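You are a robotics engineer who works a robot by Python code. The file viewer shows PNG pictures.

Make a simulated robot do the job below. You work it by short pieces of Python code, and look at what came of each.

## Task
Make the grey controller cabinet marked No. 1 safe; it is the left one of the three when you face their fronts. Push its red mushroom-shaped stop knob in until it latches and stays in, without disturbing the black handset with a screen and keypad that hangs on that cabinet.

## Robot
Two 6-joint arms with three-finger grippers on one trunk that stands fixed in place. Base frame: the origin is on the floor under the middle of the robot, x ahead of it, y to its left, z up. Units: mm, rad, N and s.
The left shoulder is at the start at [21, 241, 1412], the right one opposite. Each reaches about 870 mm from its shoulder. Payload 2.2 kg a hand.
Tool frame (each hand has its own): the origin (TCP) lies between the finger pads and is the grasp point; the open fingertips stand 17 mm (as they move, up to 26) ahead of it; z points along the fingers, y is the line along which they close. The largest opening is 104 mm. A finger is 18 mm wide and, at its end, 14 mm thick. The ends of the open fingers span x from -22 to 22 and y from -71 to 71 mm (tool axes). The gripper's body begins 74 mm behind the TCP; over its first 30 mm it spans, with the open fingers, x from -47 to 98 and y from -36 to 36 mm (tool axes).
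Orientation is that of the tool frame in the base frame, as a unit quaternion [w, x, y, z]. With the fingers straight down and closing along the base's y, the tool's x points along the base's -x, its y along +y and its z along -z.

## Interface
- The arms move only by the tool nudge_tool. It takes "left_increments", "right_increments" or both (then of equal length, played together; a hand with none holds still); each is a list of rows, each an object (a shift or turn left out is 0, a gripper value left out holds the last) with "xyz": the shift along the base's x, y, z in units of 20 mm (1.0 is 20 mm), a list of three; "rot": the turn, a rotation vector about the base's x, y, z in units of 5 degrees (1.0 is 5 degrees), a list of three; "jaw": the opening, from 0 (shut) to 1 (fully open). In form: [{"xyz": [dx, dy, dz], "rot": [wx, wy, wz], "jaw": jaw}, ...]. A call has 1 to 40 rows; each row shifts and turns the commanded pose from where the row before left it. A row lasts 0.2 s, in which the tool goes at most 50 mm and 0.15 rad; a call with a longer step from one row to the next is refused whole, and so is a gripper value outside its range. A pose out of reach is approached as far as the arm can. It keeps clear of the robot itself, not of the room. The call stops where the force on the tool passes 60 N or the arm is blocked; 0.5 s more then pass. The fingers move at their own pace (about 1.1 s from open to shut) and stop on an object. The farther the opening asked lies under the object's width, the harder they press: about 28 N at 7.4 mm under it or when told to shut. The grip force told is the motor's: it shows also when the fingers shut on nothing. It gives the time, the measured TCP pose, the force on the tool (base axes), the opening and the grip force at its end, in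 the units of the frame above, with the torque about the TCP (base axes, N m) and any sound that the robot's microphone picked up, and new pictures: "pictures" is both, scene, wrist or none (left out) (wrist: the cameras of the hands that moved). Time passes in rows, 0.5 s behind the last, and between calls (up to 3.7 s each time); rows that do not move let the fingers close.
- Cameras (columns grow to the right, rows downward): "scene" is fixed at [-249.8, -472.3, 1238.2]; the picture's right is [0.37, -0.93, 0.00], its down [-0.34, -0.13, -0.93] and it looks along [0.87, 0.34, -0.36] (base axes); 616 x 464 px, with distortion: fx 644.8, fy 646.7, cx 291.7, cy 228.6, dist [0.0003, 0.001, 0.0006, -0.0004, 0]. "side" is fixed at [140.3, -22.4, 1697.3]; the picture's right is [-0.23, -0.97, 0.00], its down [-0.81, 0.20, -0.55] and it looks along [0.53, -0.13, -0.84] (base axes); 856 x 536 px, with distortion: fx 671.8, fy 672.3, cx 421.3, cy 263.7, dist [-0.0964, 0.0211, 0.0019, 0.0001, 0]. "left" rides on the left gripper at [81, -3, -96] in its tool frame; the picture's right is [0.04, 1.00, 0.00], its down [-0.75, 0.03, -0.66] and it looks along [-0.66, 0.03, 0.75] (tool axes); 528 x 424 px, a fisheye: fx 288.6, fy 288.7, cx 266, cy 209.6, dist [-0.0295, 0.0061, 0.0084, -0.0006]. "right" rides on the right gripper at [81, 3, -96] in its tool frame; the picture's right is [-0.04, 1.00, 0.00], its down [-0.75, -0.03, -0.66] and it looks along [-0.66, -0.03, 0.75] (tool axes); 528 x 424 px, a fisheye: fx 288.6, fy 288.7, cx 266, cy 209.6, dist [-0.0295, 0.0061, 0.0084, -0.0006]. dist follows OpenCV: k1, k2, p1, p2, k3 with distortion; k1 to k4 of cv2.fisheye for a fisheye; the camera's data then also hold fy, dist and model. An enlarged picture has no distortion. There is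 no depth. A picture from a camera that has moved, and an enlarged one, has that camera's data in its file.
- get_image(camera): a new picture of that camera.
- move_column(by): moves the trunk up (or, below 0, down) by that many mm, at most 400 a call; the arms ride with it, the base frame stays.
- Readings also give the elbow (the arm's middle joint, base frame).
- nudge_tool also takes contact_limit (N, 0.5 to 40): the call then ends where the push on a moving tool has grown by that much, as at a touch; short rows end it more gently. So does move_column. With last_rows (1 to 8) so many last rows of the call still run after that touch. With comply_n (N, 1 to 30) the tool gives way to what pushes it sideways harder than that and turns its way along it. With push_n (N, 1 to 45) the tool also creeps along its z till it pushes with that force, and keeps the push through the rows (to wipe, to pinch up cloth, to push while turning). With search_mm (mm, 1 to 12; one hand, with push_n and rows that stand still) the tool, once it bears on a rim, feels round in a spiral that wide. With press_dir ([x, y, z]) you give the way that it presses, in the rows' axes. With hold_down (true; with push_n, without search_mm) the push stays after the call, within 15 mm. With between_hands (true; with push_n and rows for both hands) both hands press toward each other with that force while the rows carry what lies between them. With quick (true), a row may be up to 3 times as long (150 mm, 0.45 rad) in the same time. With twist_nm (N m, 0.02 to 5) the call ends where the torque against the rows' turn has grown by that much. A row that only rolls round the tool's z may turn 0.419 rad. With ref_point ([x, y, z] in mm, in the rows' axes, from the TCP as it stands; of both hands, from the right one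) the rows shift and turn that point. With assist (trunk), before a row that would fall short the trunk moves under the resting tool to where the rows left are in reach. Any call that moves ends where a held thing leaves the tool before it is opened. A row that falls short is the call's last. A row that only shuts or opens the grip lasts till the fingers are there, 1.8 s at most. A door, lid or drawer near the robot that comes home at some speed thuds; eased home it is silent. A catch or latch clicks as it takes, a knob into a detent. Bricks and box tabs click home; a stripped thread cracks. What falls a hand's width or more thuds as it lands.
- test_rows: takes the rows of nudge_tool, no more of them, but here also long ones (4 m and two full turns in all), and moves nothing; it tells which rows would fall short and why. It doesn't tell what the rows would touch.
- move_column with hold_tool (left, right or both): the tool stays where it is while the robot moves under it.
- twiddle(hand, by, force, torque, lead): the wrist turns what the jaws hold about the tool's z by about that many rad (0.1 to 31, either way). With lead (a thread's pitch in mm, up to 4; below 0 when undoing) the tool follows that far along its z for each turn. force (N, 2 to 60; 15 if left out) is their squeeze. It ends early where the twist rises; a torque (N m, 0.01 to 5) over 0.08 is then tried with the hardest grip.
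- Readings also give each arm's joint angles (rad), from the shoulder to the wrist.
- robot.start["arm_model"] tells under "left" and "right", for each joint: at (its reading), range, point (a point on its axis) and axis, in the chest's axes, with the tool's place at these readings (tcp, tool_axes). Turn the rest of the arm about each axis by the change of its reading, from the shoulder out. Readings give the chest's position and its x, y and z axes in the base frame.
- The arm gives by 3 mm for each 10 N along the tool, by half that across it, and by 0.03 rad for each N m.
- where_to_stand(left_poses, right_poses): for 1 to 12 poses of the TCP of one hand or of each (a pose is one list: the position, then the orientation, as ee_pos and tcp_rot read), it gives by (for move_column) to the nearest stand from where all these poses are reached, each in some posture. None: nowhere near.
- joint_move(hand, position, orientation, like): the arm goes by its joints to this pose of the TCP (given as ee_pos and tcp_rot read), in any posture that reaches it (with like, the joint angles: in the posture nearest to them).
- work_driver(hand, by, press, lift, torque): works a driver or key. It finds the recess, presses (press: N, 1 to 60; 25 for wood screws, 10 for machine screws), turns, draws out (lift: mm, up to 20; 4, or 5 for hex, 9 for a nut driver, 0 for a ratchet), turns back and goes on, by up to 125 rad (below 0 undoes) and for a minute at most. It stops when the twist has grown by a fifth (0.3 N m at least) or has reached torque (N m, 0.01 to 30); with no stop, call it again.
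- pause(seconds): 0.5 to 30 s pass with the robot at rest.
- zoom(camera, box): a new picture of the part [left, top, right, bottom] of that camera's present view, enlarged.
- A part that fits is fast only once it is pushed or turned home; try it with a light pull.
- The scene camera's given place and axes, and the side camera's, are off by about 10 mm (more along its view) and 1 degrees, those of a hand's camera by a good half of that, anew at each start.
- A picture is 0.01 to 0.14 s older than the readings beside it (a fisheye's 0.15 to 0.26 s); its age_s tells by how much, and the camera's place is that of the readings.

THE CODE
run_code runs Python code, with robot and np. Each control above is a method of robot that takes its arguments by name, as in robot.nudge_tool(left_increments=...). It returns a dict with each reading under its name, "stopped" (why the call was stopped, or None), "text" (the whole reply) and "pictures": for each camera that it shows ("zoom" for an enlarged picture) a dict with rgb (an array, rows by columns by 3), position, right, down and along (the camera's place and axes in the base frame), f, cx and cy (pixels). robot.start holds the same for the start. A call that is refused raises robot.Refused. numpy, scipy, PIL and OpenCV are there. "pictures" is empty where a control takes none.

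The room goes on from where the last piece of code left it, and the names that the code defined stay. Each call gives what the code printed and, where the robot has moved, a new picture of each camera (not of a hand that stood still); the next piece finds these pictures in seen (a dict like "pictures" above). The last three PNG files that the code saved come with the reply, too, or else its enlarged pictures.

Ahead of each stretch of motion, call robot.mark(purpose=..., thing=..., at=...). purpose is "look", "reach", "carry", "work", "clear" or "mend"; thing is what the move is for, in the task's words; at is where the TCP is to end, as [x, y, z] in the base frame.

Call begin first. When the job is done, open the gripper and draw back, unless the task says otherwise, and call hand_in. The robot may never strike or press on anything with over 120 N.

Request:
begin()

```text
The code runs in /workdir/runs/start0.
clock: 0.0
left_ee_pos: [500.6, 240.5, 990.4]
left_tcp_rot: [0.001, 0.0, 1.0, 0.0]
left_force: [0.4, -0.1, 0.1]
left_wrist_torque: [-0.02, 0.02, -0.02]
left_finger_gap: 104.0
left_grasp_force: 0.1
left_joint angles: [0.443, 0.0, 0.0, 1.508, 0.0, -1.946, 0.002]
left_elbow: [194.7, 241.8, 1114.8]
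right_ee_pos: [254.1, -377.2, 1054.3]
right_tcp_rot: [0.0, 0.0, 1.0, 0.0]
right_force: [-0.3, -1.1, -0.4]
right_wrist_torque: [0.01, 0.01, 0.02]
right_finger_gap: 104.0
right_grasp_force: 0.0
right_joint angles: [-0.469, 1.401, 0.0, 2.37, 1.114, -1.358, 0.808]
right_elbow: [21.4, -579.1, 1346.5]
trunk travel left (down, up): [-604.0, 138.0]
chest position: [1.9, 0.1, 1412.3]
chest axes: [[1.0, -0.0002, -0.0044], [0.0002, 1.0, 0.0001], [0.0044, -0.0001, 1.0]]
at 0 s; pictures: scene, right, left, side
```

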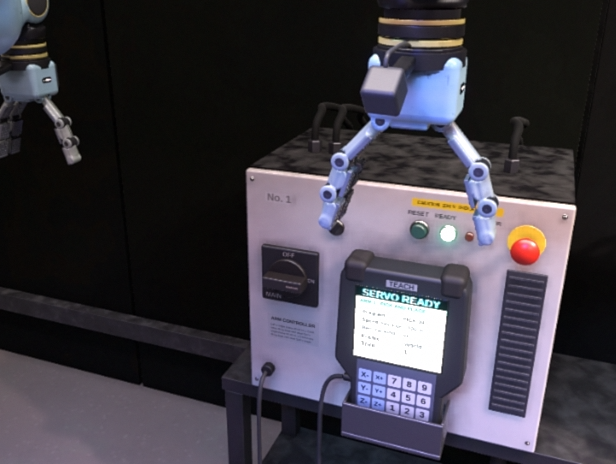

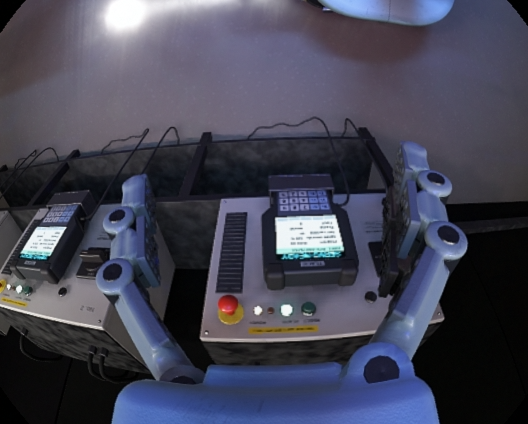

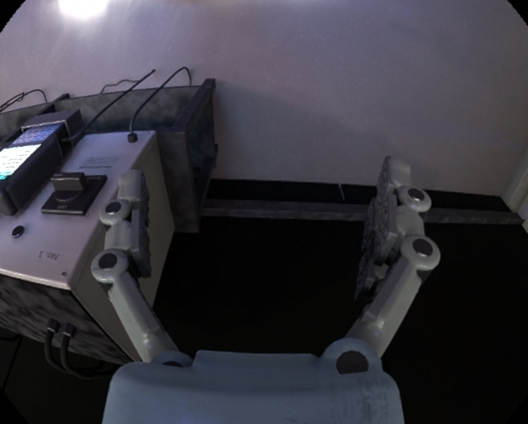

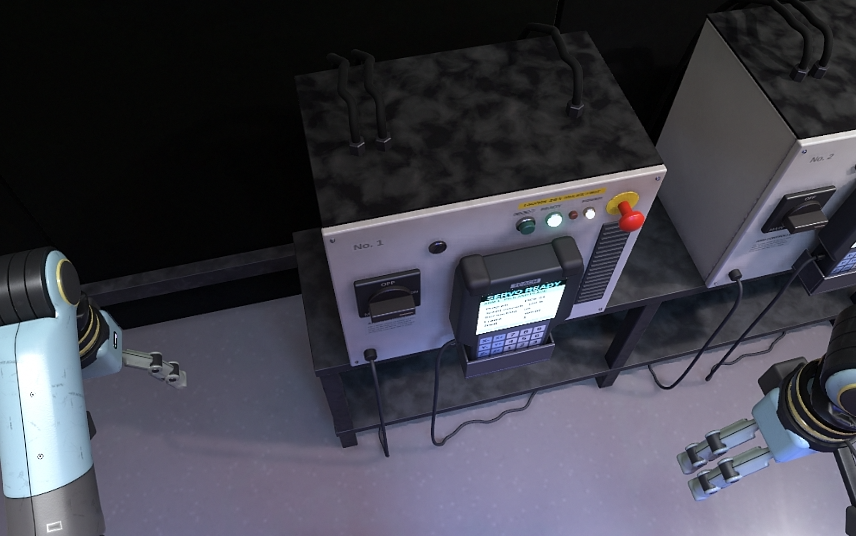

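```python
import cv2
from PIL import Image
print(robot.start.keys())
P=robot.start['pictures']
for k,v in P.items():
    print(k,{a:(b if a!='rgb' else b.shape) for a,b in v.items()})
print(robot.start['arm_model'])
z1=robot.zoom(camera='scene',box=[480,205,580,285])
z2=robot.zoom(camera='side',box=[575,160,685,250])
z3=robot.zoom(camera='right',box=[190,275,280,350])
for z in (z1,z2,z3):
    print({a:(b if a!='rgb' else b.shape) for a,b in z['pictures']['zoom'].items()})
```

```text
dict_keys(['stopped', 'text', 'clock', 'left_ee_pos', 'left_tcp_rot', 'left_force', 'left_wrist_torque', 'left_finger_gap', 'left_grasp_force', 'left_joint angles', 'left_elbow', 'right_ee_pos', 'right_tcp_rot', 'right_force', 'right_wrist_torque', 'right_finger_gap', 'right_grasp_force', 'right_joint angles', 'right_elbow', 'trunk travel left (down, up)', 'chest position', 'chest axes', 'pictures', 'arm_model'])
scene {'position': array([-249.8, -472.3, 1238.2]), 'right': array([ 0.3651, -0.931 ,  0.    ]), 'down': array([-0.3374, -0.1323, -0.932 ]), 'along': array([ 0.8676,  0.3403, -0.3625]), 'f': 644.8, 'cx': 291.7, 'cy': 228.6, 'fy': 646.7, 'dist': array([ 0.0003,  0.001 ,  0.0006, -0.0004,  0.    ]), 'model': 'radial', 'age_s': 0.104, 'rgb': (464, 616, 3)}
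right {'position': array([ 173.6, -371.8, 1151.5]), 'right': array([ 3.960e-02,  9.992e-01, -7.000e-04]), 'down': array([ 0.7547, -0.0295,  0.6554]), 'along': array([ 0.6549, -0.0265, -0.7552]), 'f': 288.6, 'cx': 266.0, 'cy': 209.6, 'fy': 288.7, 'dist': array([-0.0295,  0.0061,  0.0084, -0.0006]), 'model': 'fisheye', 'age_s': 0.218, 'rgb': (424, 528, 3)}
left {'position': array([ 420.9,  236.4, 1085.4]), 'right': array([-0.0414,  0.9992,  0.0011]), 'down': array([0.754 , 0.0304, 0.6561]), 'along': array([ 0.6556,  0.028 , -0.7546]), 'f': 288.6, 'cx': 266.0, 'cy': 209.6, 'fy': 288.7, 'dist': array([-0.0295,  0.0061,  0.0084, -0.0006]), 'model': 'fisheye', 'age_s': 0.171, 'rgb': (424, 528, 3)}
side {'position': array([ 140.3,  -22.4, 1697.3]), 'right': array([-0.234 , -0.9722,  0.    ]), 'down': array([-0.814 ,  0.1959, -0.5469]), 'along': array([ 0.5317, -0.128 , -0.8372]), 'f': 671.8, 'cx': 421.3, 'cy': 263.7, 'fy': 672.3, 'dist': array([-0.0964,  0.0211,  0.0019,  0.0001,  0.    ]), 'model': 'radial', 'age_s': 0.102, 'rgb': (536, 856, 3)}
{'left': {'at': [0.44244, 0.00052, 0.0, 1.50779, 0.0007, -1.94622, 0.00105], 'range': [[-1.15192, 2.96706], [-0.40143, 2.56563], [0.0, 0.0], [0.03491, 2.51327], [-2.86234, 2.86234], [-2.00713, 2.00713], [-3.00197, 3.00197]], 'point': [[19.6, 170.4, 0.2], [19.6, 241.4, 0.2], [63.7, 241.4, -92.8], [194.1, 241.5, -296.9], [299.6, 241.5, -287.5], [499.6, 241.5, -207.7], [499.9, 241.5, -262.7]], 'axis': [[0.0, -1.0, 0.0001], [0.9036, 0.0001, 0.4284], [0.0, 0.0, 0.0], [0.0002, -1.0, -0.0003], [-0.9288, -0.0001, -0.3707], [0.0, -1.0, 0.0003], [-0.0044, 0.0003, 1.0]], 'slides': [False, False, False, False, False, False, False], 'tcp': [500.6, 241.5, -419.8], 'tool_axes': [[-1.0, -0.001, -0.0044], [-0.001, 1.0, -0.0003], [0.0044, -0.0003, -1.0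]]}, 'right': {'at': [-0.47002, 1.4022, 0.0, 2.37033, 1.11422, -1.35804, 0.80826], 'range': [[-1.15192, 2.96706], [-0.40143, 2.56563], [0.0, 0.0], [0.03491, 2.51327], [-2.86234, 2.86234], [-2.00713, 2.00713], [-3.00197, 3.00197]], 'point': [[19.6, -170.0, 0.3], [19.6, -241.0, 0.3], [11.8, -342.5, -15.1], [20.7, -579.4, -64.8], [107.0, -528.6, -99.0], [252.6, -376.3, -143.8], [252.9, -376.3, -198.8]], 'axis': [[0.0, -1.0, 0.0001], [-0.8917, 0.0001, 0.4527], [0.0, 0.0, 0.0], [0.4463, -0.1677, 0.8791], [0.6759, 0.7069, -0.2083], [0.7231, -0.6907, 0.0027], [0.0039, 0.0002, -1.0]], 'slides': [False, False, False, False, False, False, False], 'tcp': [253.5, -376.3, -356.0], 'tool_axes': [[-1.0, -0.0001, -0.0039], [-0.0001, 1.0, 0.0002], [0.0039, 0.0002, -1.0]]}}
{'position': array([-249.8, -472.3, 1238.2]), 'right': array([ 0.3651, -0.931 ,  0.    ]), 'down': array([-0.3374, -0.1323, -0.932 ]), 'along': array([ 0.8676,  0.3403, -0.3625]), 'f': 3732.1, 'cx': -1071.9, 'cy': 136.7, 'age_s': 0.104, 'rgb': (462, 616, 3)}
{'position': array([ 140.3,  -22.4, 1697.3]), 'right': array([-0.234 , -0.9722,  0.    ]), 'down': array([-0.814 ,  0.1959, -0.5469]), 'along': array([ 0.5317, -0.128 , -0.8372]), 'f': 3923.4, 'cx': -807.2, 'cy': 617.4, 'age_s': 0.102, 'rgb': (537, 856, 3)}
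{'position': array([ 173.6, -371.8, 1151.5]), 'right': array([ 3.960e-02,  9.992e-01, -7.000e-04]), 'down': array([ 0.7547, -0.0295,  0.6554]), 'along': array([ 0.6549, -0.0265, -0.7552]), 'f': 1508.2, 'cx': 447.6, 'cy': -324.0, 'age_s': 0.218, 'rgb': (528, 528, 3)}
at 0 s; pictures: 002_zoom.png, 003_zoom.png, 004_zoom.png
```

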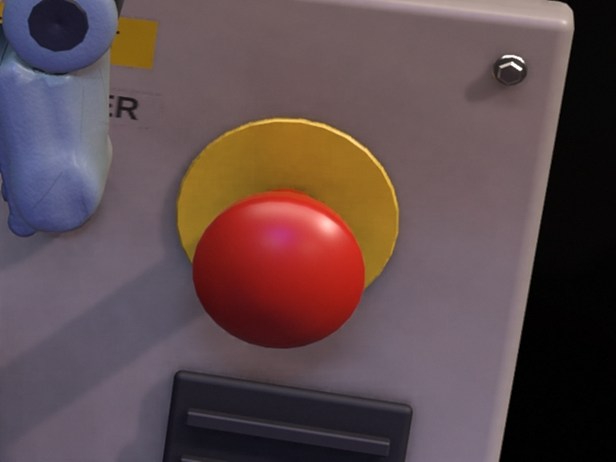

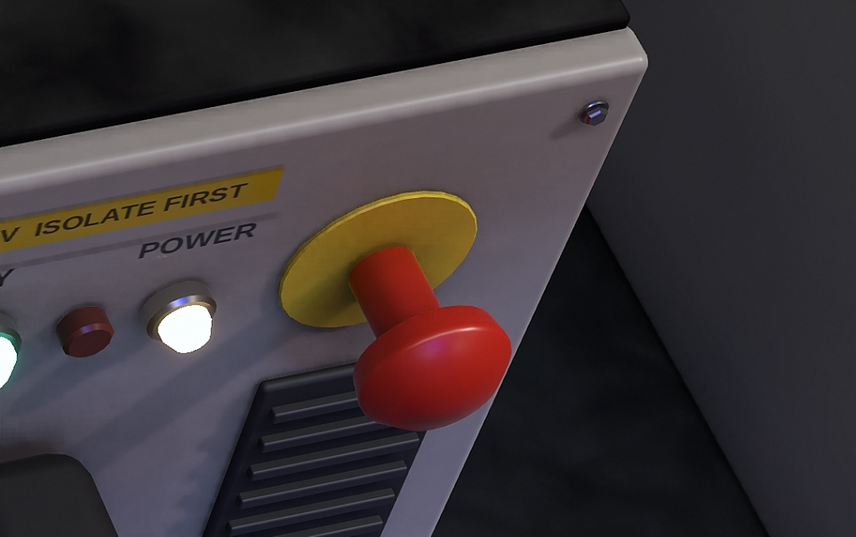

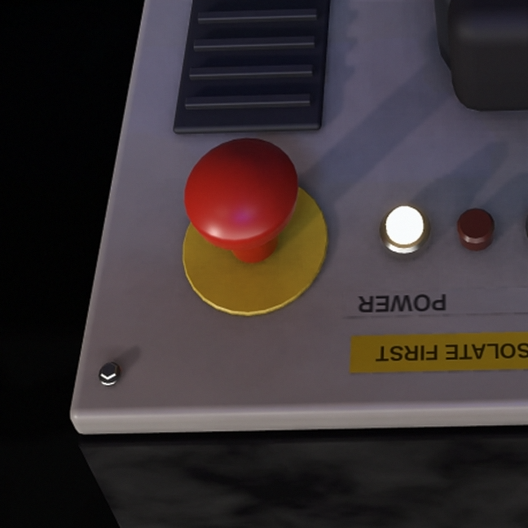

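```python
def ray(c,u,v):
    m=c.get('model')
    if m=='fisheye':
        K=np.array([[c['f'],0,c['cx']],[0,c['fy'],c['cy']],[0,0,1]])
        x,y=cv2.fisheye.undistortPoints(np.array([[[u,v]]],float),K,np.array(c['dist']))[0,0]
    elif m=='radial':
        K=np.array([[c['f'],0,c['cx']],[0,c['fy'],c['cy']],[0,0,1]])
        x,y=cv2.undistortPoints(np.array([[[u,v]]],float),K,np.array(c['dist']))[0,0]
    else:
        x,y=(u-c['cx'])/c['f'],(v-c['cy'])/c['f']
    d=x*np.array(c['right'])+y*np.array(c['down'])+np.array(c['along'])
    return np.array(c['position'],float),d/np.linalg.norm(d)
def tri(rs):
    A=np.zeros((3,3));b=np.zeros(3)
    for o,d in rs:
        M=np.eye(3)-np.outer(d,d);A+=M;b+=M@o
    p=np.linalg.solve(A,b)
    return p,[round(float(np.linalg.norm(np.cross(p-o,d))),1) for o,d in rs]
Z1,Z2,Z3=[z['pictures']['zoom'] for z in (z1,z2,z3)]
np.set_printoptions(precision=3,suppress=True)
print('knob',tri([ray(Z1,279,269),ray(Z2,433,366),ray(Z3,241,193)]))
print('disc',tri([ray(Z1,288,213),ray(Z2,378,259),ray(Z3,255,245)]))
print('screw',tri([ray(Z1,510,69),ray(Z2,595,113),ray(Z3,108,375)]))
print('power',tri([ray(Z2,186,326),ray(Z3,404,225)]))
z4=robot.zoom(camera='scene',box=[225,150,600,464])
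z5=robot.zoom(camera='side',box=[300,140,700,400])
z6=robot.zoom(camera='right',box=[185,150,460,370])
```

```text
knob (array([ 659.491, -472.498,  873.685]), [1.1, 8.6, 9.7])
disc (array([ 695.624, -472.345,  874.228]), [1.8, 8.5, 10.3])
screw (array([ 697.023, -519.341,  919.685]), [0.8, 9.0, 9.8])
power (array([ 686.565, -415.312,  872.36 ]), [9.0, 9.0])
at 0 s; pictures: 005_zoom.png, 006_zoom.png, 007_zoom.png
```

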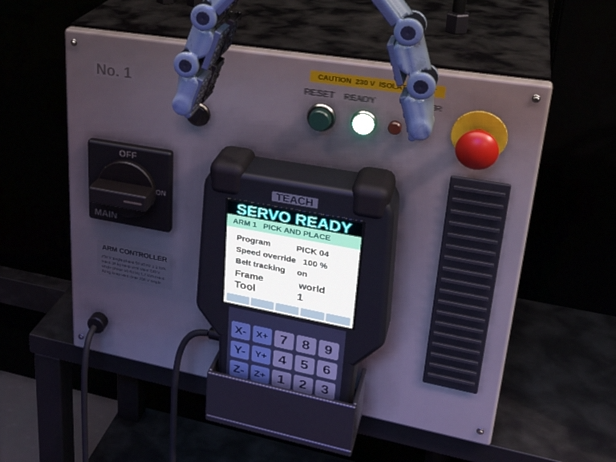

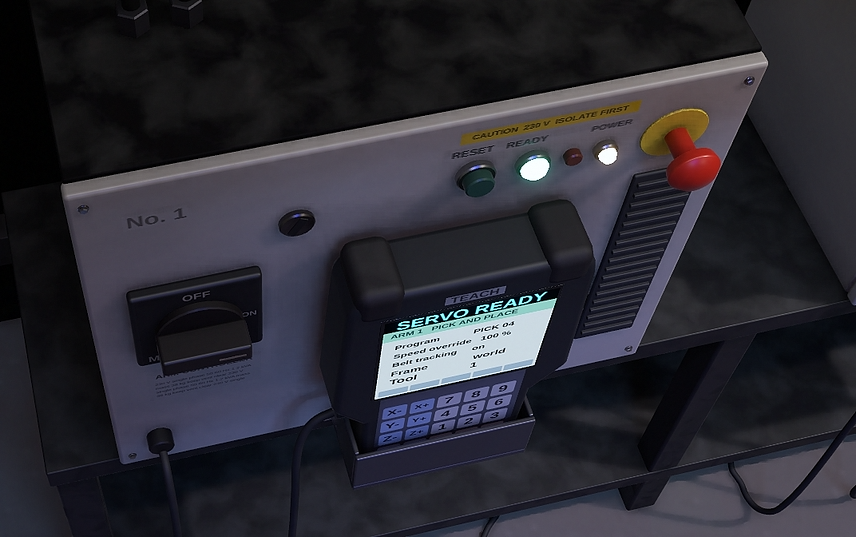

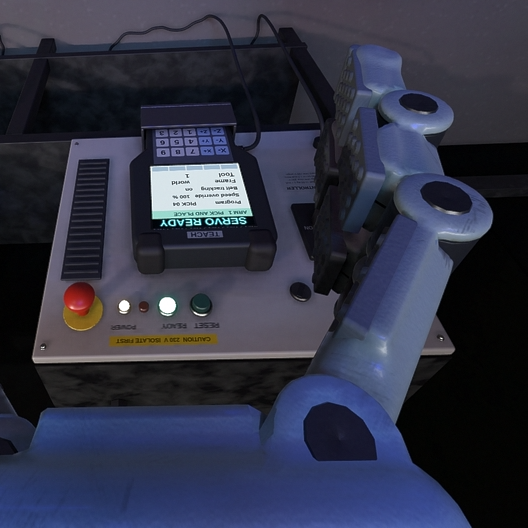

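```python
Z4,Z5,Z6=[z['pictures']['zoom'] for z in (z4,z5,z6)]
print('TL',tri([ray(Z4,74,42),ray(Z5,83,209),ray(Z6,441,338),ray(P['left'],64,273)]))
print('TR',tri([ray(Z4,536,98),ray(Z5,749,81),ray(Z6,43,346)]))
print('BR',tri([ray(Z4,481,431),ray(Z5,629,349),ray(Z6,76,143)]))
print('BL',tri([ray(Z4,81,336),ray(Z5,132,459)]))
z7=robot.zoom(camera='left',box=[0,115,180,300])
z8=robot.zoom(camera='side',box=[660,350,856,530])
z9=robot.zoom(camera='scene',box=[300,60,520,260])
```

```text
TL (array([698.852, -23.113, 915.378]), [7.5, 6.7, 8.4, 6.9])
TR (array([ 697.295, -519.132,  919.27 ]), [1.5, 9.0, 10.4])
BR (array([ 686.308, -516.922,  530.238]), [2.5, 7.3, 9.7])
BL (array([691.53 , -29.88 , 529.687]), [2.0, 2.0])
at 0 s; pictures: 008_zoom.png, 009_zoom.png, 010_zoom.png
```

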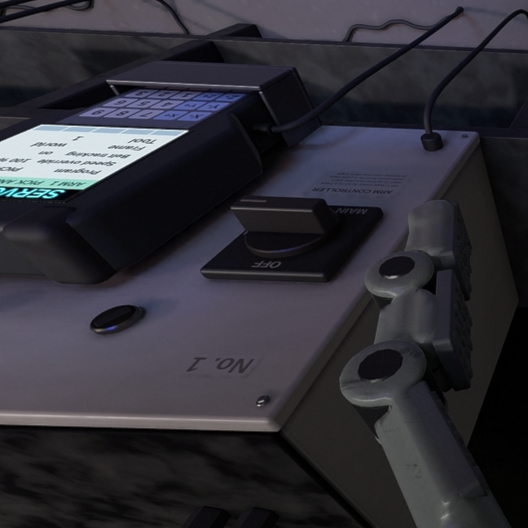

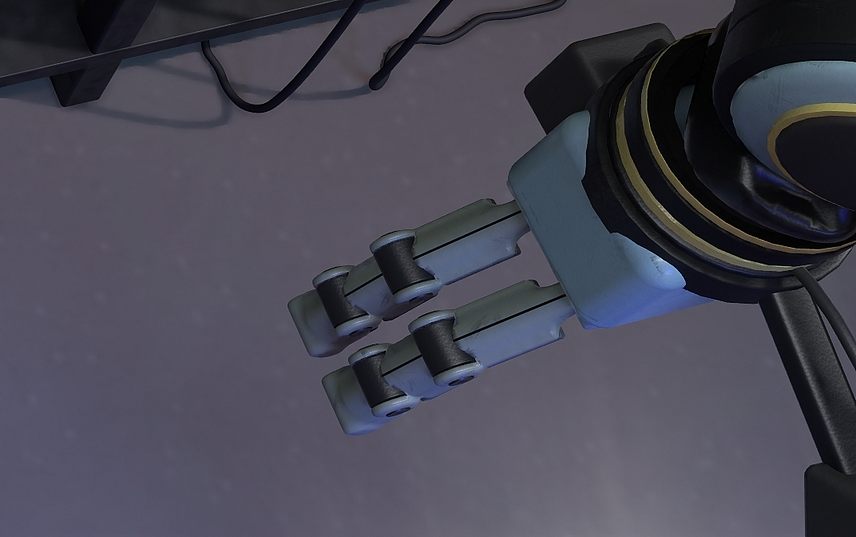

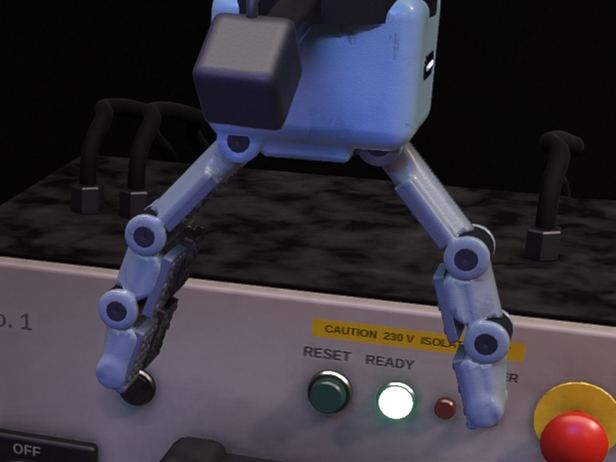

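```python
from scipy.spatial.transform import Rotation as R
from scipy.optimize import least_squares
Z7=z7['pictures']['zoom']
obs={'knob':[('scene',ray(Z1,279,269)),('side',ray(Z2,433,366)),('right',ray(Z3,241,193))],
'disc':[('scene',ray(Z1,288,213)),('side',ray(Z2,378,259)),('right',ray(Z3,255,245))],
'TR':[('scene',ray(Z1,510,69)),('side',ray(Z2,595,113)),('right',ray(Z3,108,375))],
'TL':[('scene',ray(Z4,74,42)),('side',ray(Z5,83,209)),('right',ray(Z6,441,338)),('left',ray(Z7,263,401))],
'BR':[('scene',ray(Z4,481,431)),('side',ray(Z5,629,349)),('right',ray(Z6,76,143))],
'BL':[('scene',ray(Z4,81,336)),('side',ray(Z5,132,459)),('left',ray(Z7,465,135))],
'lock':[('side',ray(Z5,296,223)),('right',ray(Z6,300,291)),('left',ray(Z7,115,317))],
'reset':[('scene',ray(Z4,320,119)),('side',ray(Z5,480,183)),('right',ray(Z6,201,302))],
'red':[('scene',ray(Z4,394,127)),('side',ray(Z2,88,338)),('right',ray(Z3,476,224))],
}
cams=['scene','side','right','left'];names=list(obs)
sig={'scene':(8,.015),'side':(8,.015),'right':(4,.009),'left':(4,.009)}
def res(x):
    r=[];C={c:x[6*i:6*i+6] for i,c in enumerate(cams)}
    pts={n:x[24+3*i:27+3*i] for i,n in enumerate(names)}
    for c in cams: r+=list(C[c][:3]/sig[c][0])+list(C[c][3:]/sig[c][1])
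    for n in names:
        for c,(o,d) in obs[n]:
            v=pts[n]-o-C[c][:3];v/=np.linalg.norm(v)
            r+=list(np.cross(v,R.from_rotvec(C[c][3:]).apply(d))/0.0012)
    r+=[pts['TL'][2]-pts['TR'][2],pts['BL'][2]-pts['BR'][2]]+list(pts['TL'][:2]-pts['BL'][:2])+list(pts['TR'][:2]-pts['BR'][:2])
    return np.array(r)
x0=np.concatenate([np.zeros(24)]+[tri([o for c,o in obs[n]])[0] for n in names])
s=least_squares(res,x0,x_scale='jac')
print(s.cost)
for i,c in enumerate(cams):print(c,s.x[6*i:6*i+6])
for i,n in enumerate(names):print(n,s.x[24+3*i:27+3*i])
def Rq(q): return R.from_quat([q[1],q[2],q[3],q[0]])
def qR(r): q=r.as_quat(); return [float(q[3]),float(q[0]),float(q[1]),float(q[2])]
p0=np.array(robot.start['right_ee_pos']);R0=Rq(robot.start['right_tcp_rot'])
for ang in (90,80,70,60,50):
    Rt=R.from_rotvec([0,-np.radians(ang),0])*R0
    print(ang,Rt.apply([0,0,1]))
    print(robot.where_to_stand(right_poses=[[570,-472,874]+qR(Rt),[660,-472,874]+qR(Rt)])['text'])
    rows=[{'xyz':list((np.array([570,-472,874])-p0)/20),'rot':[0,-ang/5,0]},{'xyz':[4.5,0,0]}]
    print(robot.test_rows(right_increments=rows)['text'])
```

```text
6.317224742989037
scene [-3.832  0.089  3.879 -0.002  0.008  0.004]
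side [  1.209   6.193 -13.48    0.004  -0.004  -0.002]
right [ 0.307 -3.069 -1.738  0.003 -0.007 -0.006]
left [ 0.349  1.498  4.138  0.    -0.001  0.006]
knob [ 663.916 -470.353  867.041]
disc [ 699.839 -470.108  867.761]
TR [ 699.299 -517.096  914.548]
TL [701.579 -19.602 914.387]
BR [ 699.302 -517.18   510.943]
BL [701.285 -19.504 510.929]
lock [ 700.466 -172.876  846.167]
reset [ 690.096 -311.164  864.825]
red [ 694.542 -387.35   865.117]
90 [ 1.  0. -0.]
by: -300.0
right hand would fall short: row 1, 2 (row 1: the arm can't take that pose from this posture; short by 87.0 mm and 0.349 rad; the last pose is in reach with the trunk moved by -150.0 mm; with assist the robot looks for a place from which the rows are in reach)
80 [ 0.985  0.    -0.174]
by: -300.0
right hand would fall short: row 2 (row 2: the arm is stretched; short by 60.0 mm and 0.0 rad; the last pose is in reach with the trunk moved by -150.0 mm; with assist the robot looks for a place from which the rows are in reach)
70 [ 0.94   0.    -0.342]
by: -300.0
right hand would fall short: row 2 (row 2: the arm is stretched; short by 25.0 mm and 0.0 rad; the last pose is in reach with the trunk moved by -100.0 mm; with assist the robot looks for a place from which the rows are in reach)
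60 [ 0.866  0.    -0.5  ]
by: -300.0
right hand would fall short: row 2 (row 2: the arm is stretched; short by 6.0 mm and 0.0 rad; the last pose is in reach with the trunk moved by -100.0 mm; with assist the robot looks for a place from which the rows are in reach)
50 [ 0.766  0.    -0.643]
by: -300.0
every row is in reach
at 0 s; pictures: scene, side
```

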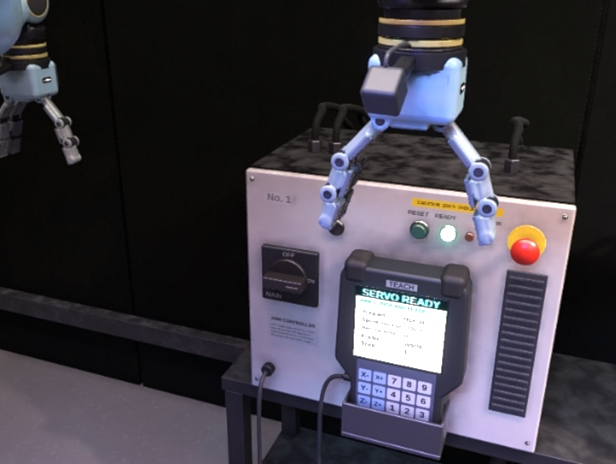

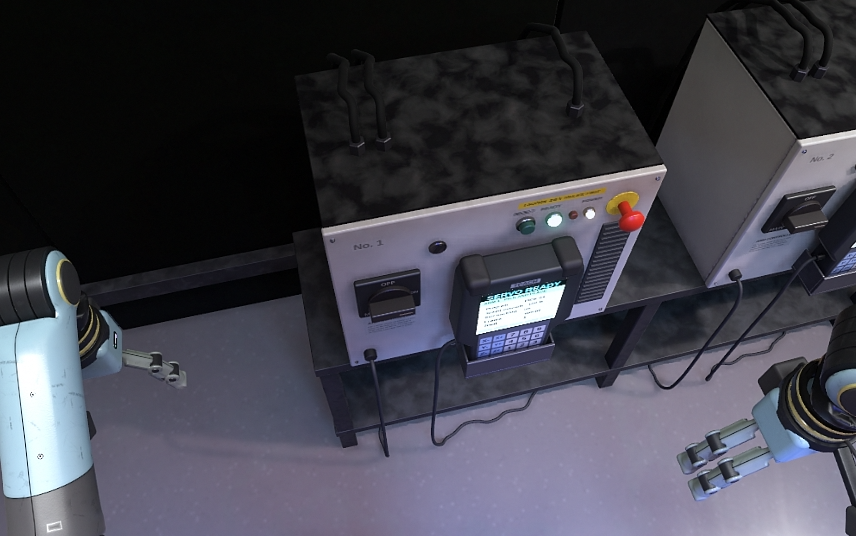

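```python
M=robot.start['arm_model']['right']
def fk(q):
    p=np.array(M['tcp']);Rm=np.array(M['tool_axes']).T
    el=np.array(M['point'][3])
    for i in range(6,-1,-1):
        r=R.from_rotvec(np.array(M['axis'][i])*(q[i]-M['at'][i]));a=np.array(M['point'][i])
        p=a+r.apply(p-a);Rm=r.as_matrix()@Rm
        if i<3: el=a+r.apply(el-a)
    return p,R.from_matrix(Rm),el
idx=[0,1,3,4,5,6]
def ik(p,Rt,q0):
    def f(x):
        q=np.zeros(7);q[idx]=x;a,b,_=fk(q)
        return np.r_[a-p,200*(b*Rt.inv()).as_rotvec()]
    rg=np.array(M['range'])[idx]
    s=least_squares(f,np.array(q0)[idx],bounds=(rg[:,0],rg[:,1]))
    q=np.zeros(7);q[idx]=s.x;return q,np.linalg.norm(s.fun)
for by in (-190,-250,-300):
    ch=np.array([2,0,1412+by]);q=M['at'];ps=p0+[0,0,by];pe=np.array([560,-470,867.])
    print(by)
    for t in np.linspace(0,1,11):
        q,e=ik(ps+(pe-ps)*t-ch,R.from_rotvec([0,-np.pi/2*t,0])*R0,q)
        if round(t*10)%2==0: print(round(t,1),q,round(e,1),fk(q)[2]+ch)
    for x in (600,630,660):
        q,e=ik(np.array([x,-470,867])-ch,R.from_rotvec([0,-np.pi/2,0])*R0,q);print(x,q,round(e,1),fk(q)[2]+ch)
```

```text
-190
0.0 [-0.482  1.413  0.     2.368  1.116 -1.345  0.811] 0.0 [  23.663 -580.009 1160.476]
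0.2 [-0.591  1.571  0.     2.326  0.855 -0.982  0.989] 6.6 [  46.876 -584.259 1205.328]
0.4 [-0.676  1.571  0.     2.24   0.415 -0.721  1.249] 2.9 [  45.368 -584.259 1203.278]
0.6 [-0.462  1.096  0.     2.079  0.264 -0.601  0.872] 0.0 [ -21.001 -546.371 1068.392]
0.8 [-0.279  0.802  0.     1.826  0.092 -0.281  0.714] 0.0 [ -14.731 -487.857  984.613]
1.0 [-0.044  0.592  0.     1.453  0.158  0.156  0.435] 0.0 [  39.503 -432.505  936.365]
600 [ 0.098  0.531  0.     1.318 -0.289  0.175  0.815] 0.0 [  80.938 -414.996  930.824]
630 [ 0.207  0.49   0.     1.199 -0.48   0.212  0.952] 0.0 [ 113.711 -402.623  932.219]
660 [ 0.321  0.452  0.     1.06  -0.57   0.259  0.986] 0.0 [ 148.08  -390.939  938.972]
-250
0.0 [-0.482  1.413  0.     2.368  1.116 -1.345  0.811] 0.0 [  23.663 -580.009 1100.476]
0.2 [-0.55   1.571  0.     2.342  0.89  -1.029  0.98 ] 10.4 [  47.559 -584.259 1146.389]
0.4 [-0.6    1.571  0.     2.279  0.505 -0.81   1.195] 12.8 [  46.734 -584.259 1145.118]
0.6 [-0.58   1.416  0.     2.154  0.087 -0.592  1.344] 0.0 [  18.149 -580.17  1101.426]
0.8 [-0.313  0.964  0.     1.944  0.004 -0.374  0.96 ] 0.0 [  -9.513 -523.069  966.793]
1.0 [-0.08   0.706  0.     1.636 -1.478 -0.052  2.183] 0.0 [  31.305 -463.846  899.623]
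600 [ 0.07   0.621  0.     1.507 -1.411  0.041  2.031] 0.0 [  71.484 -440.818  886.007]
630 [ 0.179  0.565  0.     1.398 -1.353  0.098  1.91 ] 0.0 [ 103.164 -424.945  882.541]
660 [ 0.288  0.516  0.     1.275 -1.273  0.147  1.768] 0.0 [ 135.732 -410.273  884.677]
-300
0.0 [-0.482  1.413  0.     2.368  1.116 -1.345  0.811] 0.0 [  23.663 -580.009 1050.476]
0.2 [-0.514  1.571  0.     2.355  0.92  -1.066  0.972] 13.4 [  48.111 -584.259 1097.323]
0.4 [-0.531  1.571  0.     2.308  0.582 -0.885  1.152] 19.8 [  47.863 -584.259 1096.895]
0.6 [-0.595  1.571  0.     2.202  0.058 -0.661  1.525] 11.6 [  46.857 -584.259 1095.298]
0.8 [-0.352  1.146  0.     2.027 -0.079 -0.442  1.218] 0.0 [   1.542 -553.814  969.125]
1.0 [-0.092  0.818  0.     1.759 -0.491 -0.142  1.304] 0.0 [  30.438 -491.643  875.967]
600 [ 0.068  0.703  0.     1.633  0.372 -0.122  0.333] 0.0 [  69.942 -463.08   853.269]
630 [ 0.181  0.632  0.     1.527  0.807 -0.148 -0.177] 0.0 [ 101.38  -443.82   845.367]
660 [ 0.29   0.57   0.     1.41   1.073 -0.176 -0.516] 0.0 [ 133.398 -426.317  844.135]
at 0 s; pictures: none, as the robot has not moved
```

```python
RL=R.from_rotvec([0,-np.pi/2,0])*R0
for by in (-160,-175):
    ch=np.array([2,0,1412+by]);q=np.array([-0.044,0.592,0,1.453,0.158,0.2,0.435]);print(by)
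    for x in (520,540,560,580,600,630,660):
        q,e=ik(np.array([x,-470,867])-ch,RL,q);print(x,q,round(e,1),fk(q)[2]+ch)
        if x==540:qa=q.copy()
    for t in np.linspace(0,1,6):
        p,r,el=fk(np.array(M['at'])*(1-t)+qa*t);print('  ',p+ch,r.apply([0,0,1]),el+ch)
# handset extent
print(tri([ray(Z4,392,205),ray(Z5,592,262),ray(Z6,134,230)]))
```

```text
-160
520 [-0.155  0.597  0.     1.464  0.358  0.25   0.244] 0.0 [   7.909 -434.077  967.191]
540 [-0.086  0.569  0.     1.407  0.195  0.24   0.378] 0.0 [  27.18  -426.076  961.664]
560 [-0.017  0.542  0.     1.345  0.035  0.24   0.508] 0.0 [  47.26  -418.194  957.856]
580 [ 0.054  0.516  0.     1.277 -0.109  0.248  0.621] 0.0 [  68.099 -410.469  955.869]
600 [ 0.125  0.491  0.     1.203 -0.228  0.264  0.709] 0.0 [  89.683 -402.932  955.827]
630 [ 0.237  0.455  0.     1.075 -0.357  0.3    0.787] 0.0 [ 123.579 -392.016  959.814]
660 [ 0.358  0.422  0.     0.92  -0.43   0.352  0.805] 0.0 [ 159.878 -381.587  969.69 ]
   [ 255.5 -376.3  896. ] [ 0.004  0.    -1.   ] [  22.7 -579.4 1187.2]
   [ 365.22  -396.62   883.208] [ 0.39   0.101 -0.915] [   6.513 -565.174 1136.379]
   [ 449.271 -434.832  886.733] [ 0.697  0.093 -0.711] [  -0.773 -541.973 1085.962]
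   [ 501.696 -471.39   890.31 ] [ 0.888  0.036 -0.459] [   0.766 -510.44  1038.474]
   [ 528.59  -487.364  884.195] [ 0.977 -0.008 -0.214] [  10.479 -471.448  996.324]
   [ 540. -470.  867.] [ 1. -0. -0.] [  27.18  -426.076  961.664]
-175
520 [-0.172  0.627  0.     1.518  0.484  0.217  0.145] 0.0 [   4.181 -442.368  958.192]
540 [-0.102  0.596  0.     1.462  0.288  0.201  0.311] 0.0 [  23.192 -433.723  951.627]
560 [-0.031  0.566  0.     1.401  0.085  0.197  0.483] 0.0 [  43.036 -425.236  946.867]
580 [ 0.039  0.538  0.     1.335 -0.1    0.203  0.636] 0.0 [  63.628 -416.948  943.992]
600 [ 0.11   0.511  0.     1.262 -0.252  0.219  0.754] 0.0 [  84.917 -408.888  943.092]
630 [ 0.22   0.473  0.     1.14  -0.407  0.254  0.858] 0.0 [ 118.18  -397.267  945.741]
660 [ 0.337  0.437  0.     0.994 -0.49   0.303  0.886] 0.0 [ 153.372 -386.232  953.932]
   [ 255.5 -376.3  881. ] [ 0.004  0.    -1.   ] [  22.7 -579.4 1172.2]
   [ 360.537 -391.51   868.762] [ 0.374  0.113 -0.92 ] [   6.822 -565.771 1123.024]
   [ 443.629 -424.487  872.956] [ 0.679  0.12  -0.725] [  -0.782 -543.717 1074.159]
   [ 497.936 -459.003  879.145] [ 0.876  0.07  -0.476] [  -0.15  -513.81  1027.883]
   [ 527.25  -478.279  877.948] [ 0.974  0.017 -0.226] [   8.178 -476.825  986.382]
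   [ 540. -470.  867.] [ 1.  0. -0.] [  23.192 -433.723  951.627]
(array([ 631.751, -399.768,  804.907]), [8.7, 9.8, 18.1])
at 0 s; pictures: none, as the robot has not moved
```

```python
robot.mark(purpose='reach',thing='red stop knob of cabinet No. 1',at=[540,-470,867])
r=robot.move_column(by=-160)
print(r['text'])
p=np.array(r['right_ee_pos']);Rc=Rq(r['right_tcp_rot'])
ch=np.array(r['chest position']);CA=R.from_matrix(np.array(r['chest axes']).T)
qs=np.array(r['right_joint angles'])
print(CA.apply(fk(qs)[0])+ch)
```

```text
clock: 2.5
left_ee_pos: [499.2, 241.7, 831.2]
left_tcp_rot: [0.001, 0.0, 1.0, 0.0]
left_force: [-0.5, 0.1, -0.1]
left_wrist_torque: [-0.01, 0.03, 0.01]
left_finger_gap: 104.0
left_grasp_force: 0.1
left_joint angles: [0.452, 0.002, 0.0, 1.548, 0.002, -1.963, 0.0]
left_elbow: [196.5, 243.5, 948.3]
right_ee_pos: [253.1, -375.9, 891.0]
right_tcp_rot: [-0.008, -0.001, 1.0, 0.0]
right_force: [-0.4, 0.0, 0.2]
right_wrist_torque: [0.0, 0.0, -0.01]
right_finger_gap: 104.0
right_grasp_force: 0.1
right_joint angles: [-0.529, 1.539, 0.0, 2.382, 1.136, -1.225, 0.878]
right_elbow: [49.1, -583.0, 1227.0]
trunk travel left (down, up): [-444.0, 298.0]
chest position: [9.9, -1.4, 1253.2]
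chest axes: [[0.9993, 0.0, -0.0368], [0.0, 1.0, 0.0002], [0.0368, -0.0002, 0.9993]]
[ 251.937 -376.756  891.94 ]
at 2 s; pictures: scene, right, left, side
```

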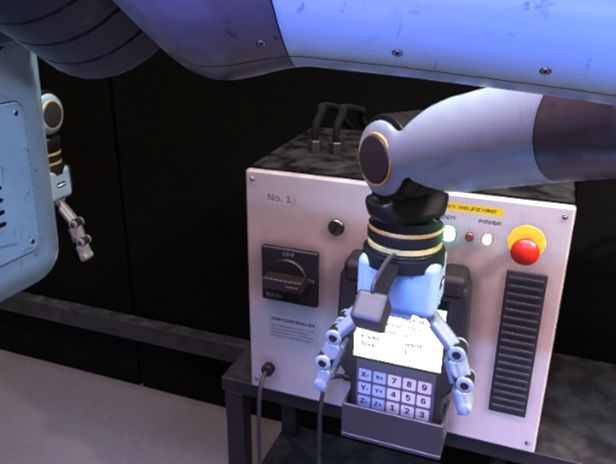

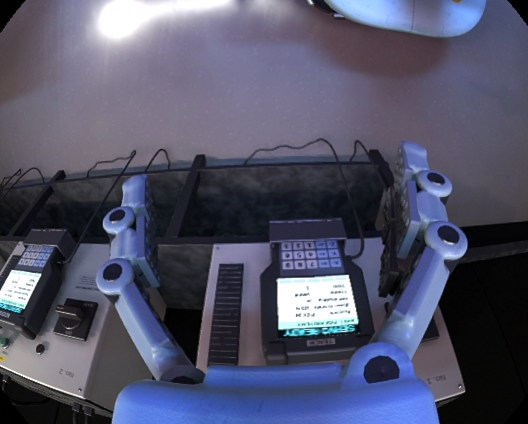

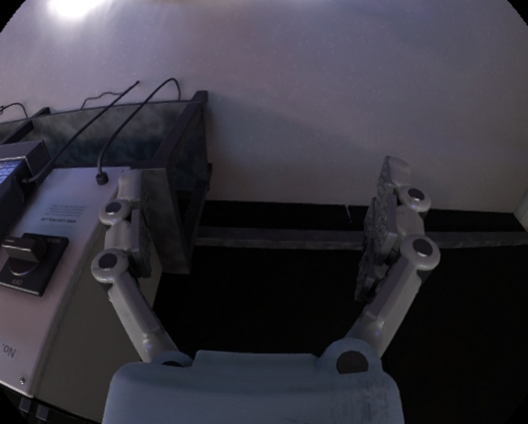

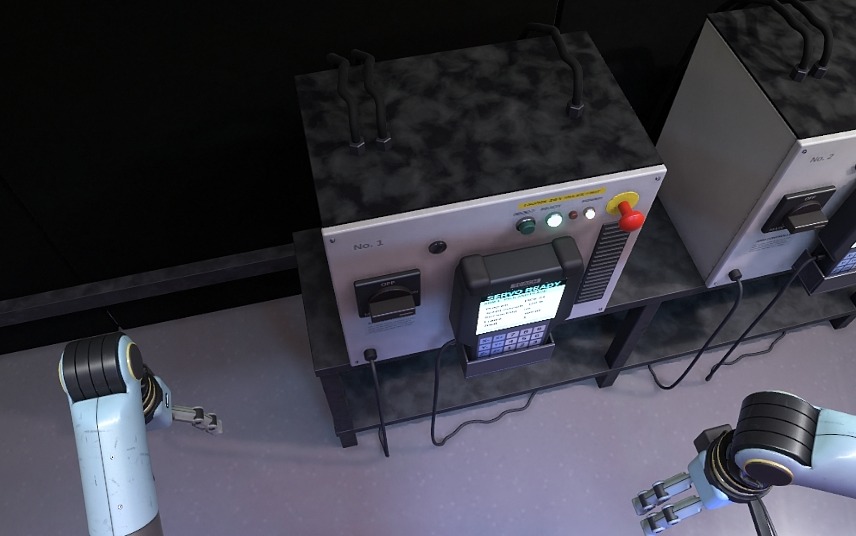

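```python
pa=np.array([540,-470,867.])
qa,e=ik(CA.inv().apply(pa-ch),CA.inv()*RL,[-0.086,0.569,0,1.407,0.195,0.24,0.378])
print(qa,e)
path=np.array([CA.apply(fk(qs*(1-t)+qa*t)[0])+ch for t in np.linspace(0,1,11)])
print(path)
assert e<1 and path[:,0].max()<560 and path[:,2].min()>840
robot.mark(purpose='reach',thing='red stop knob of cabinet No. 1',at=pa.tolist())
r=robot.joint_move(hand='right',position=pa.tolist(),orientation=qR(RL),like=qa.tolist())
print(r['text'])
```

```text
[-0.077  0.577  0.     1.432  0.26   0.242  0.321] 5.972976375922539e-12
[[ 251.937 -376.756  891.94 ]
 [ 309.153 -383.039  883.348]
 [ 361.917 -395.836  881.398]
 [ 407.937 -413.381  883.607]
 [ 446.012 -433.352  887.502]
 [ 475.958 -453.164  890.933]
 [ 498.422 -470.233  892.281]
 [ 514.61  -482.199  890.574]
 [ 525.997 -487.081  885.503]
 [ 534.052 -483.355  877.373]
 [ 540.    -470.     867.   ]]
clock: 5.0
left_ee_pos: [499.1, 240.3, 830.1]
left_tcp_rot: [0.001, 0.0, 1.0, 0.0]
left_force: [0.2, -0.4, 0.1]
left_wrist_torque: [0.02, 0.02, 0.0]
left_finger_gap: 104.0
left_grasp_force: 0.1
left_joint angles: [0.452, 0.0, 0.0, 1.546, 0.0, -1.962, 0.0]
left_elbow: [196.5, 240.3, 949.7]
right_ee_pos: [541.2, -469.4, 867.2]
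right_tcp_rot: [0.707, -0.001, 0.707, -0.001]
right_force: [0.5, 0.5, 0.5]
right_wrist_torque: [-0.01, 0.01, -0.01]
right_finger_gap: 104.0
right_grasp_force: 0.0
right_joint angles: [-0.077, 0.581, 0.0, 1.431, 0.255, 0.243, 0.326]
right_elbow: [27.1, -428.3, 963.4]
trunk travel left (down, up): [-444.0, 298.0]
chest position: [10.2, -1.2, 1253.2]
chest axes: [[0.9993, 0.0, -0.037], [0.0, 1.0, 0.0001], [0.037, -0.0001, 0.9993]]
at 5 s; pictures: scene, right, side
```

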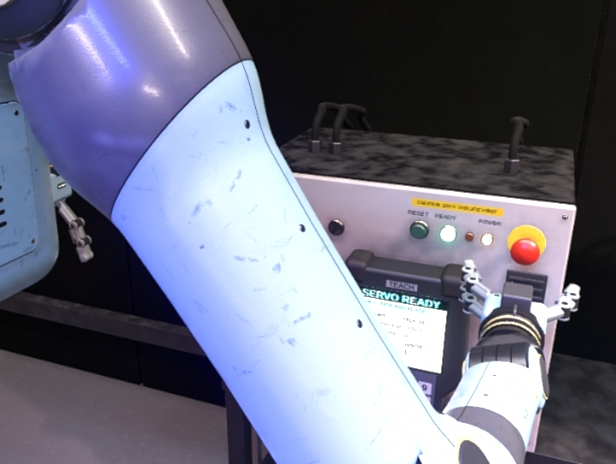

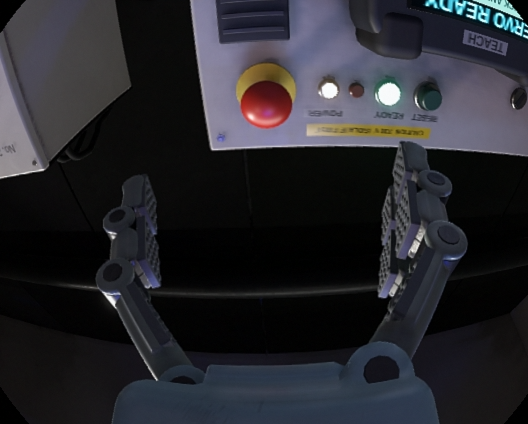

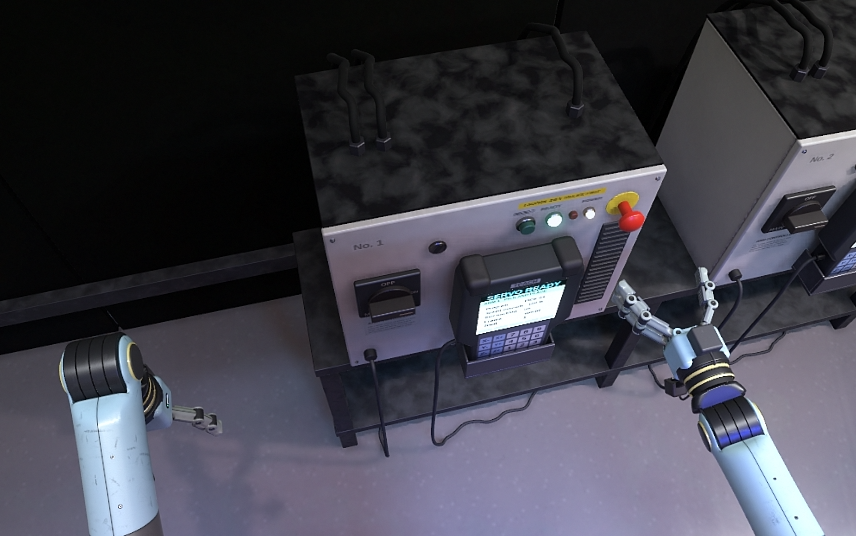

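```python
za=robot.zoom(camera='right',box=[205,45,315,155]);ZA=za['pictures']['zoom']
print({a:b for a,b in ZA.items() if a!='rgb'})
def redfit(c):
    im=c['rgb'].astype(float);m=((im[...,0]>2.0*im[...,1])&(im[...,0]>1.3*im[...,2])&(im[...,0]>25)).astype(np.uint8)
    cs,_=cv2.findContours(m,cv2.RETR_EXTERNAL,cv2.CHAIN_APPROX_NONE);k=max(cs,key=cv2.contourArea)
    return cv2.fitEllipse(cv2.convexHull(k))
e=redfit(ZA);print(e)
o,d=ray(ZA,*e[0]);print([o+d*(x-o[0])/d[0] for x in (658,664,670)])
print(tri([ray(ZA,*e[0]),ray(Z3,241,193)]))
zb=robot.zoom(camera='side',box=[540,150,740,350])
```

```text
{'position': array([ 444.5, -465.3,  783.4]), 'right': array([-0.001,  0.999,  0.038]), 'down': array([-0.657, -0.029,  0.754]), 'along': array([ 0.754, -0.025,  0.656]), 'f': 1125.3, 'cx': 291.6, 'cy': 743.3, 'age_s': 0.228}
((293.37939453125, 310.27374267578125), (211.9097137451172, 215.664794921875), 174.2281494140625)
[array([ 658.   , -467.795,  861.07 ]), array([ 664.   , -467.866,  863.253]), array([ 670.   , -467.936,  865.435])]
(array([ 666.294, -466.912,  863.873]), [1.0, 1.0])
at 5 s; pictures: 026_zoom.png, 027_zoom.png
```

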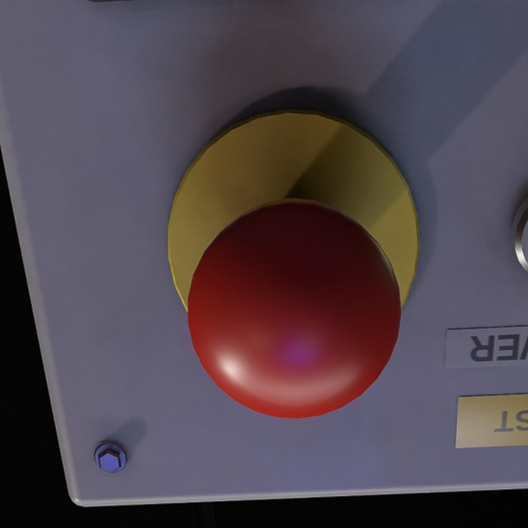

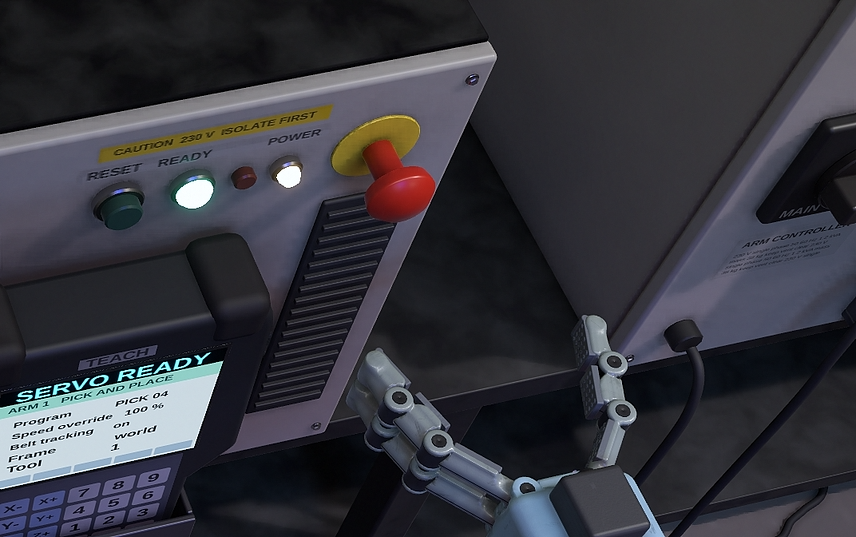

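```python
def rows_to(d,n,jaw=None):
    t=np.linspace(0,1,n+1);s=np.diff(t*t*(3-2*t));out=[]
    for k in s:
        row={'xyz':(np.array(d)*k/20).tolist()}
        if jaw is not None: row['jaw']=jaw
        out.append(row)
    return out
pb=np.array([612,-469,865.])
rows=rows_to(pb-np.array(r['right_ee_pos']),7,0.0)
print(robot.test_rows(right_increments=rows+[{'xyz':[2.2,0,0]}])['text'])
robot.mark(purpose='reach',thing='red stop knob of cabinet No. 1',at=pb.tolist())
r=robot.nudge_tool(right_increments=rows)
print(r['text'])
zb=robot.zoom(camera='side',box=[560,160,720,310])
za=robot.zoom(camera='right',box=[190,85,340,235])
zc=robot.zoom(camera='scene',box=[460,200,590,320])
```

```text
every row is in reach
clock: 6.8
left_ee_pos: [499.0, 240.3, 830.0]
left_tcp_rot: [0.001, 0.0, 1.0, 0.0]
left_force: [0.1, 0.6, -1.0]
left_wrist_torque: [-0.02, 0.0, 0.0]
left_finger_gap: 104.0
left_grasp_force: 0.0
left_joint angles: [0.452, 0.0, 0.0, 1.546, 0.0, -1.962, 0.0]
left_elbow: [196.5, 240.3, 949.7]
right_ee_pos: [611.5, -470.4, 864.1]
right_tcp_rot: [0.708, -0.001, 0.706, -0.001]
right_force: [0.7, -0.1, 0.8]
right_wrist_torque: [-0.01, 0.01, -0.02]
right_finger_gap: 0.2
right_grasp_force: 22.7
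right_joint angles: [0.175, 0.483, 0.0, 1.183, -0.239, 0.276, 0.707]
right_elbow: [100.3, -402.6, 958.0]
right joints allow a turn about the tool's z of: [2.269, -3.665]
trunk travel left (down, up): [-444.0, 298.0]
chest position: [10.2, -1.3, 1253.2]
chest axes: [[0.9993, 0.0, -0.037], [0.0, 1.0, 0.0001], [0.037, -0.0001, 0.9993]]
at 7 s; pictures: scene, right, side, 030_zoom.png, 031_zoom.png, 032_zoom.png
```

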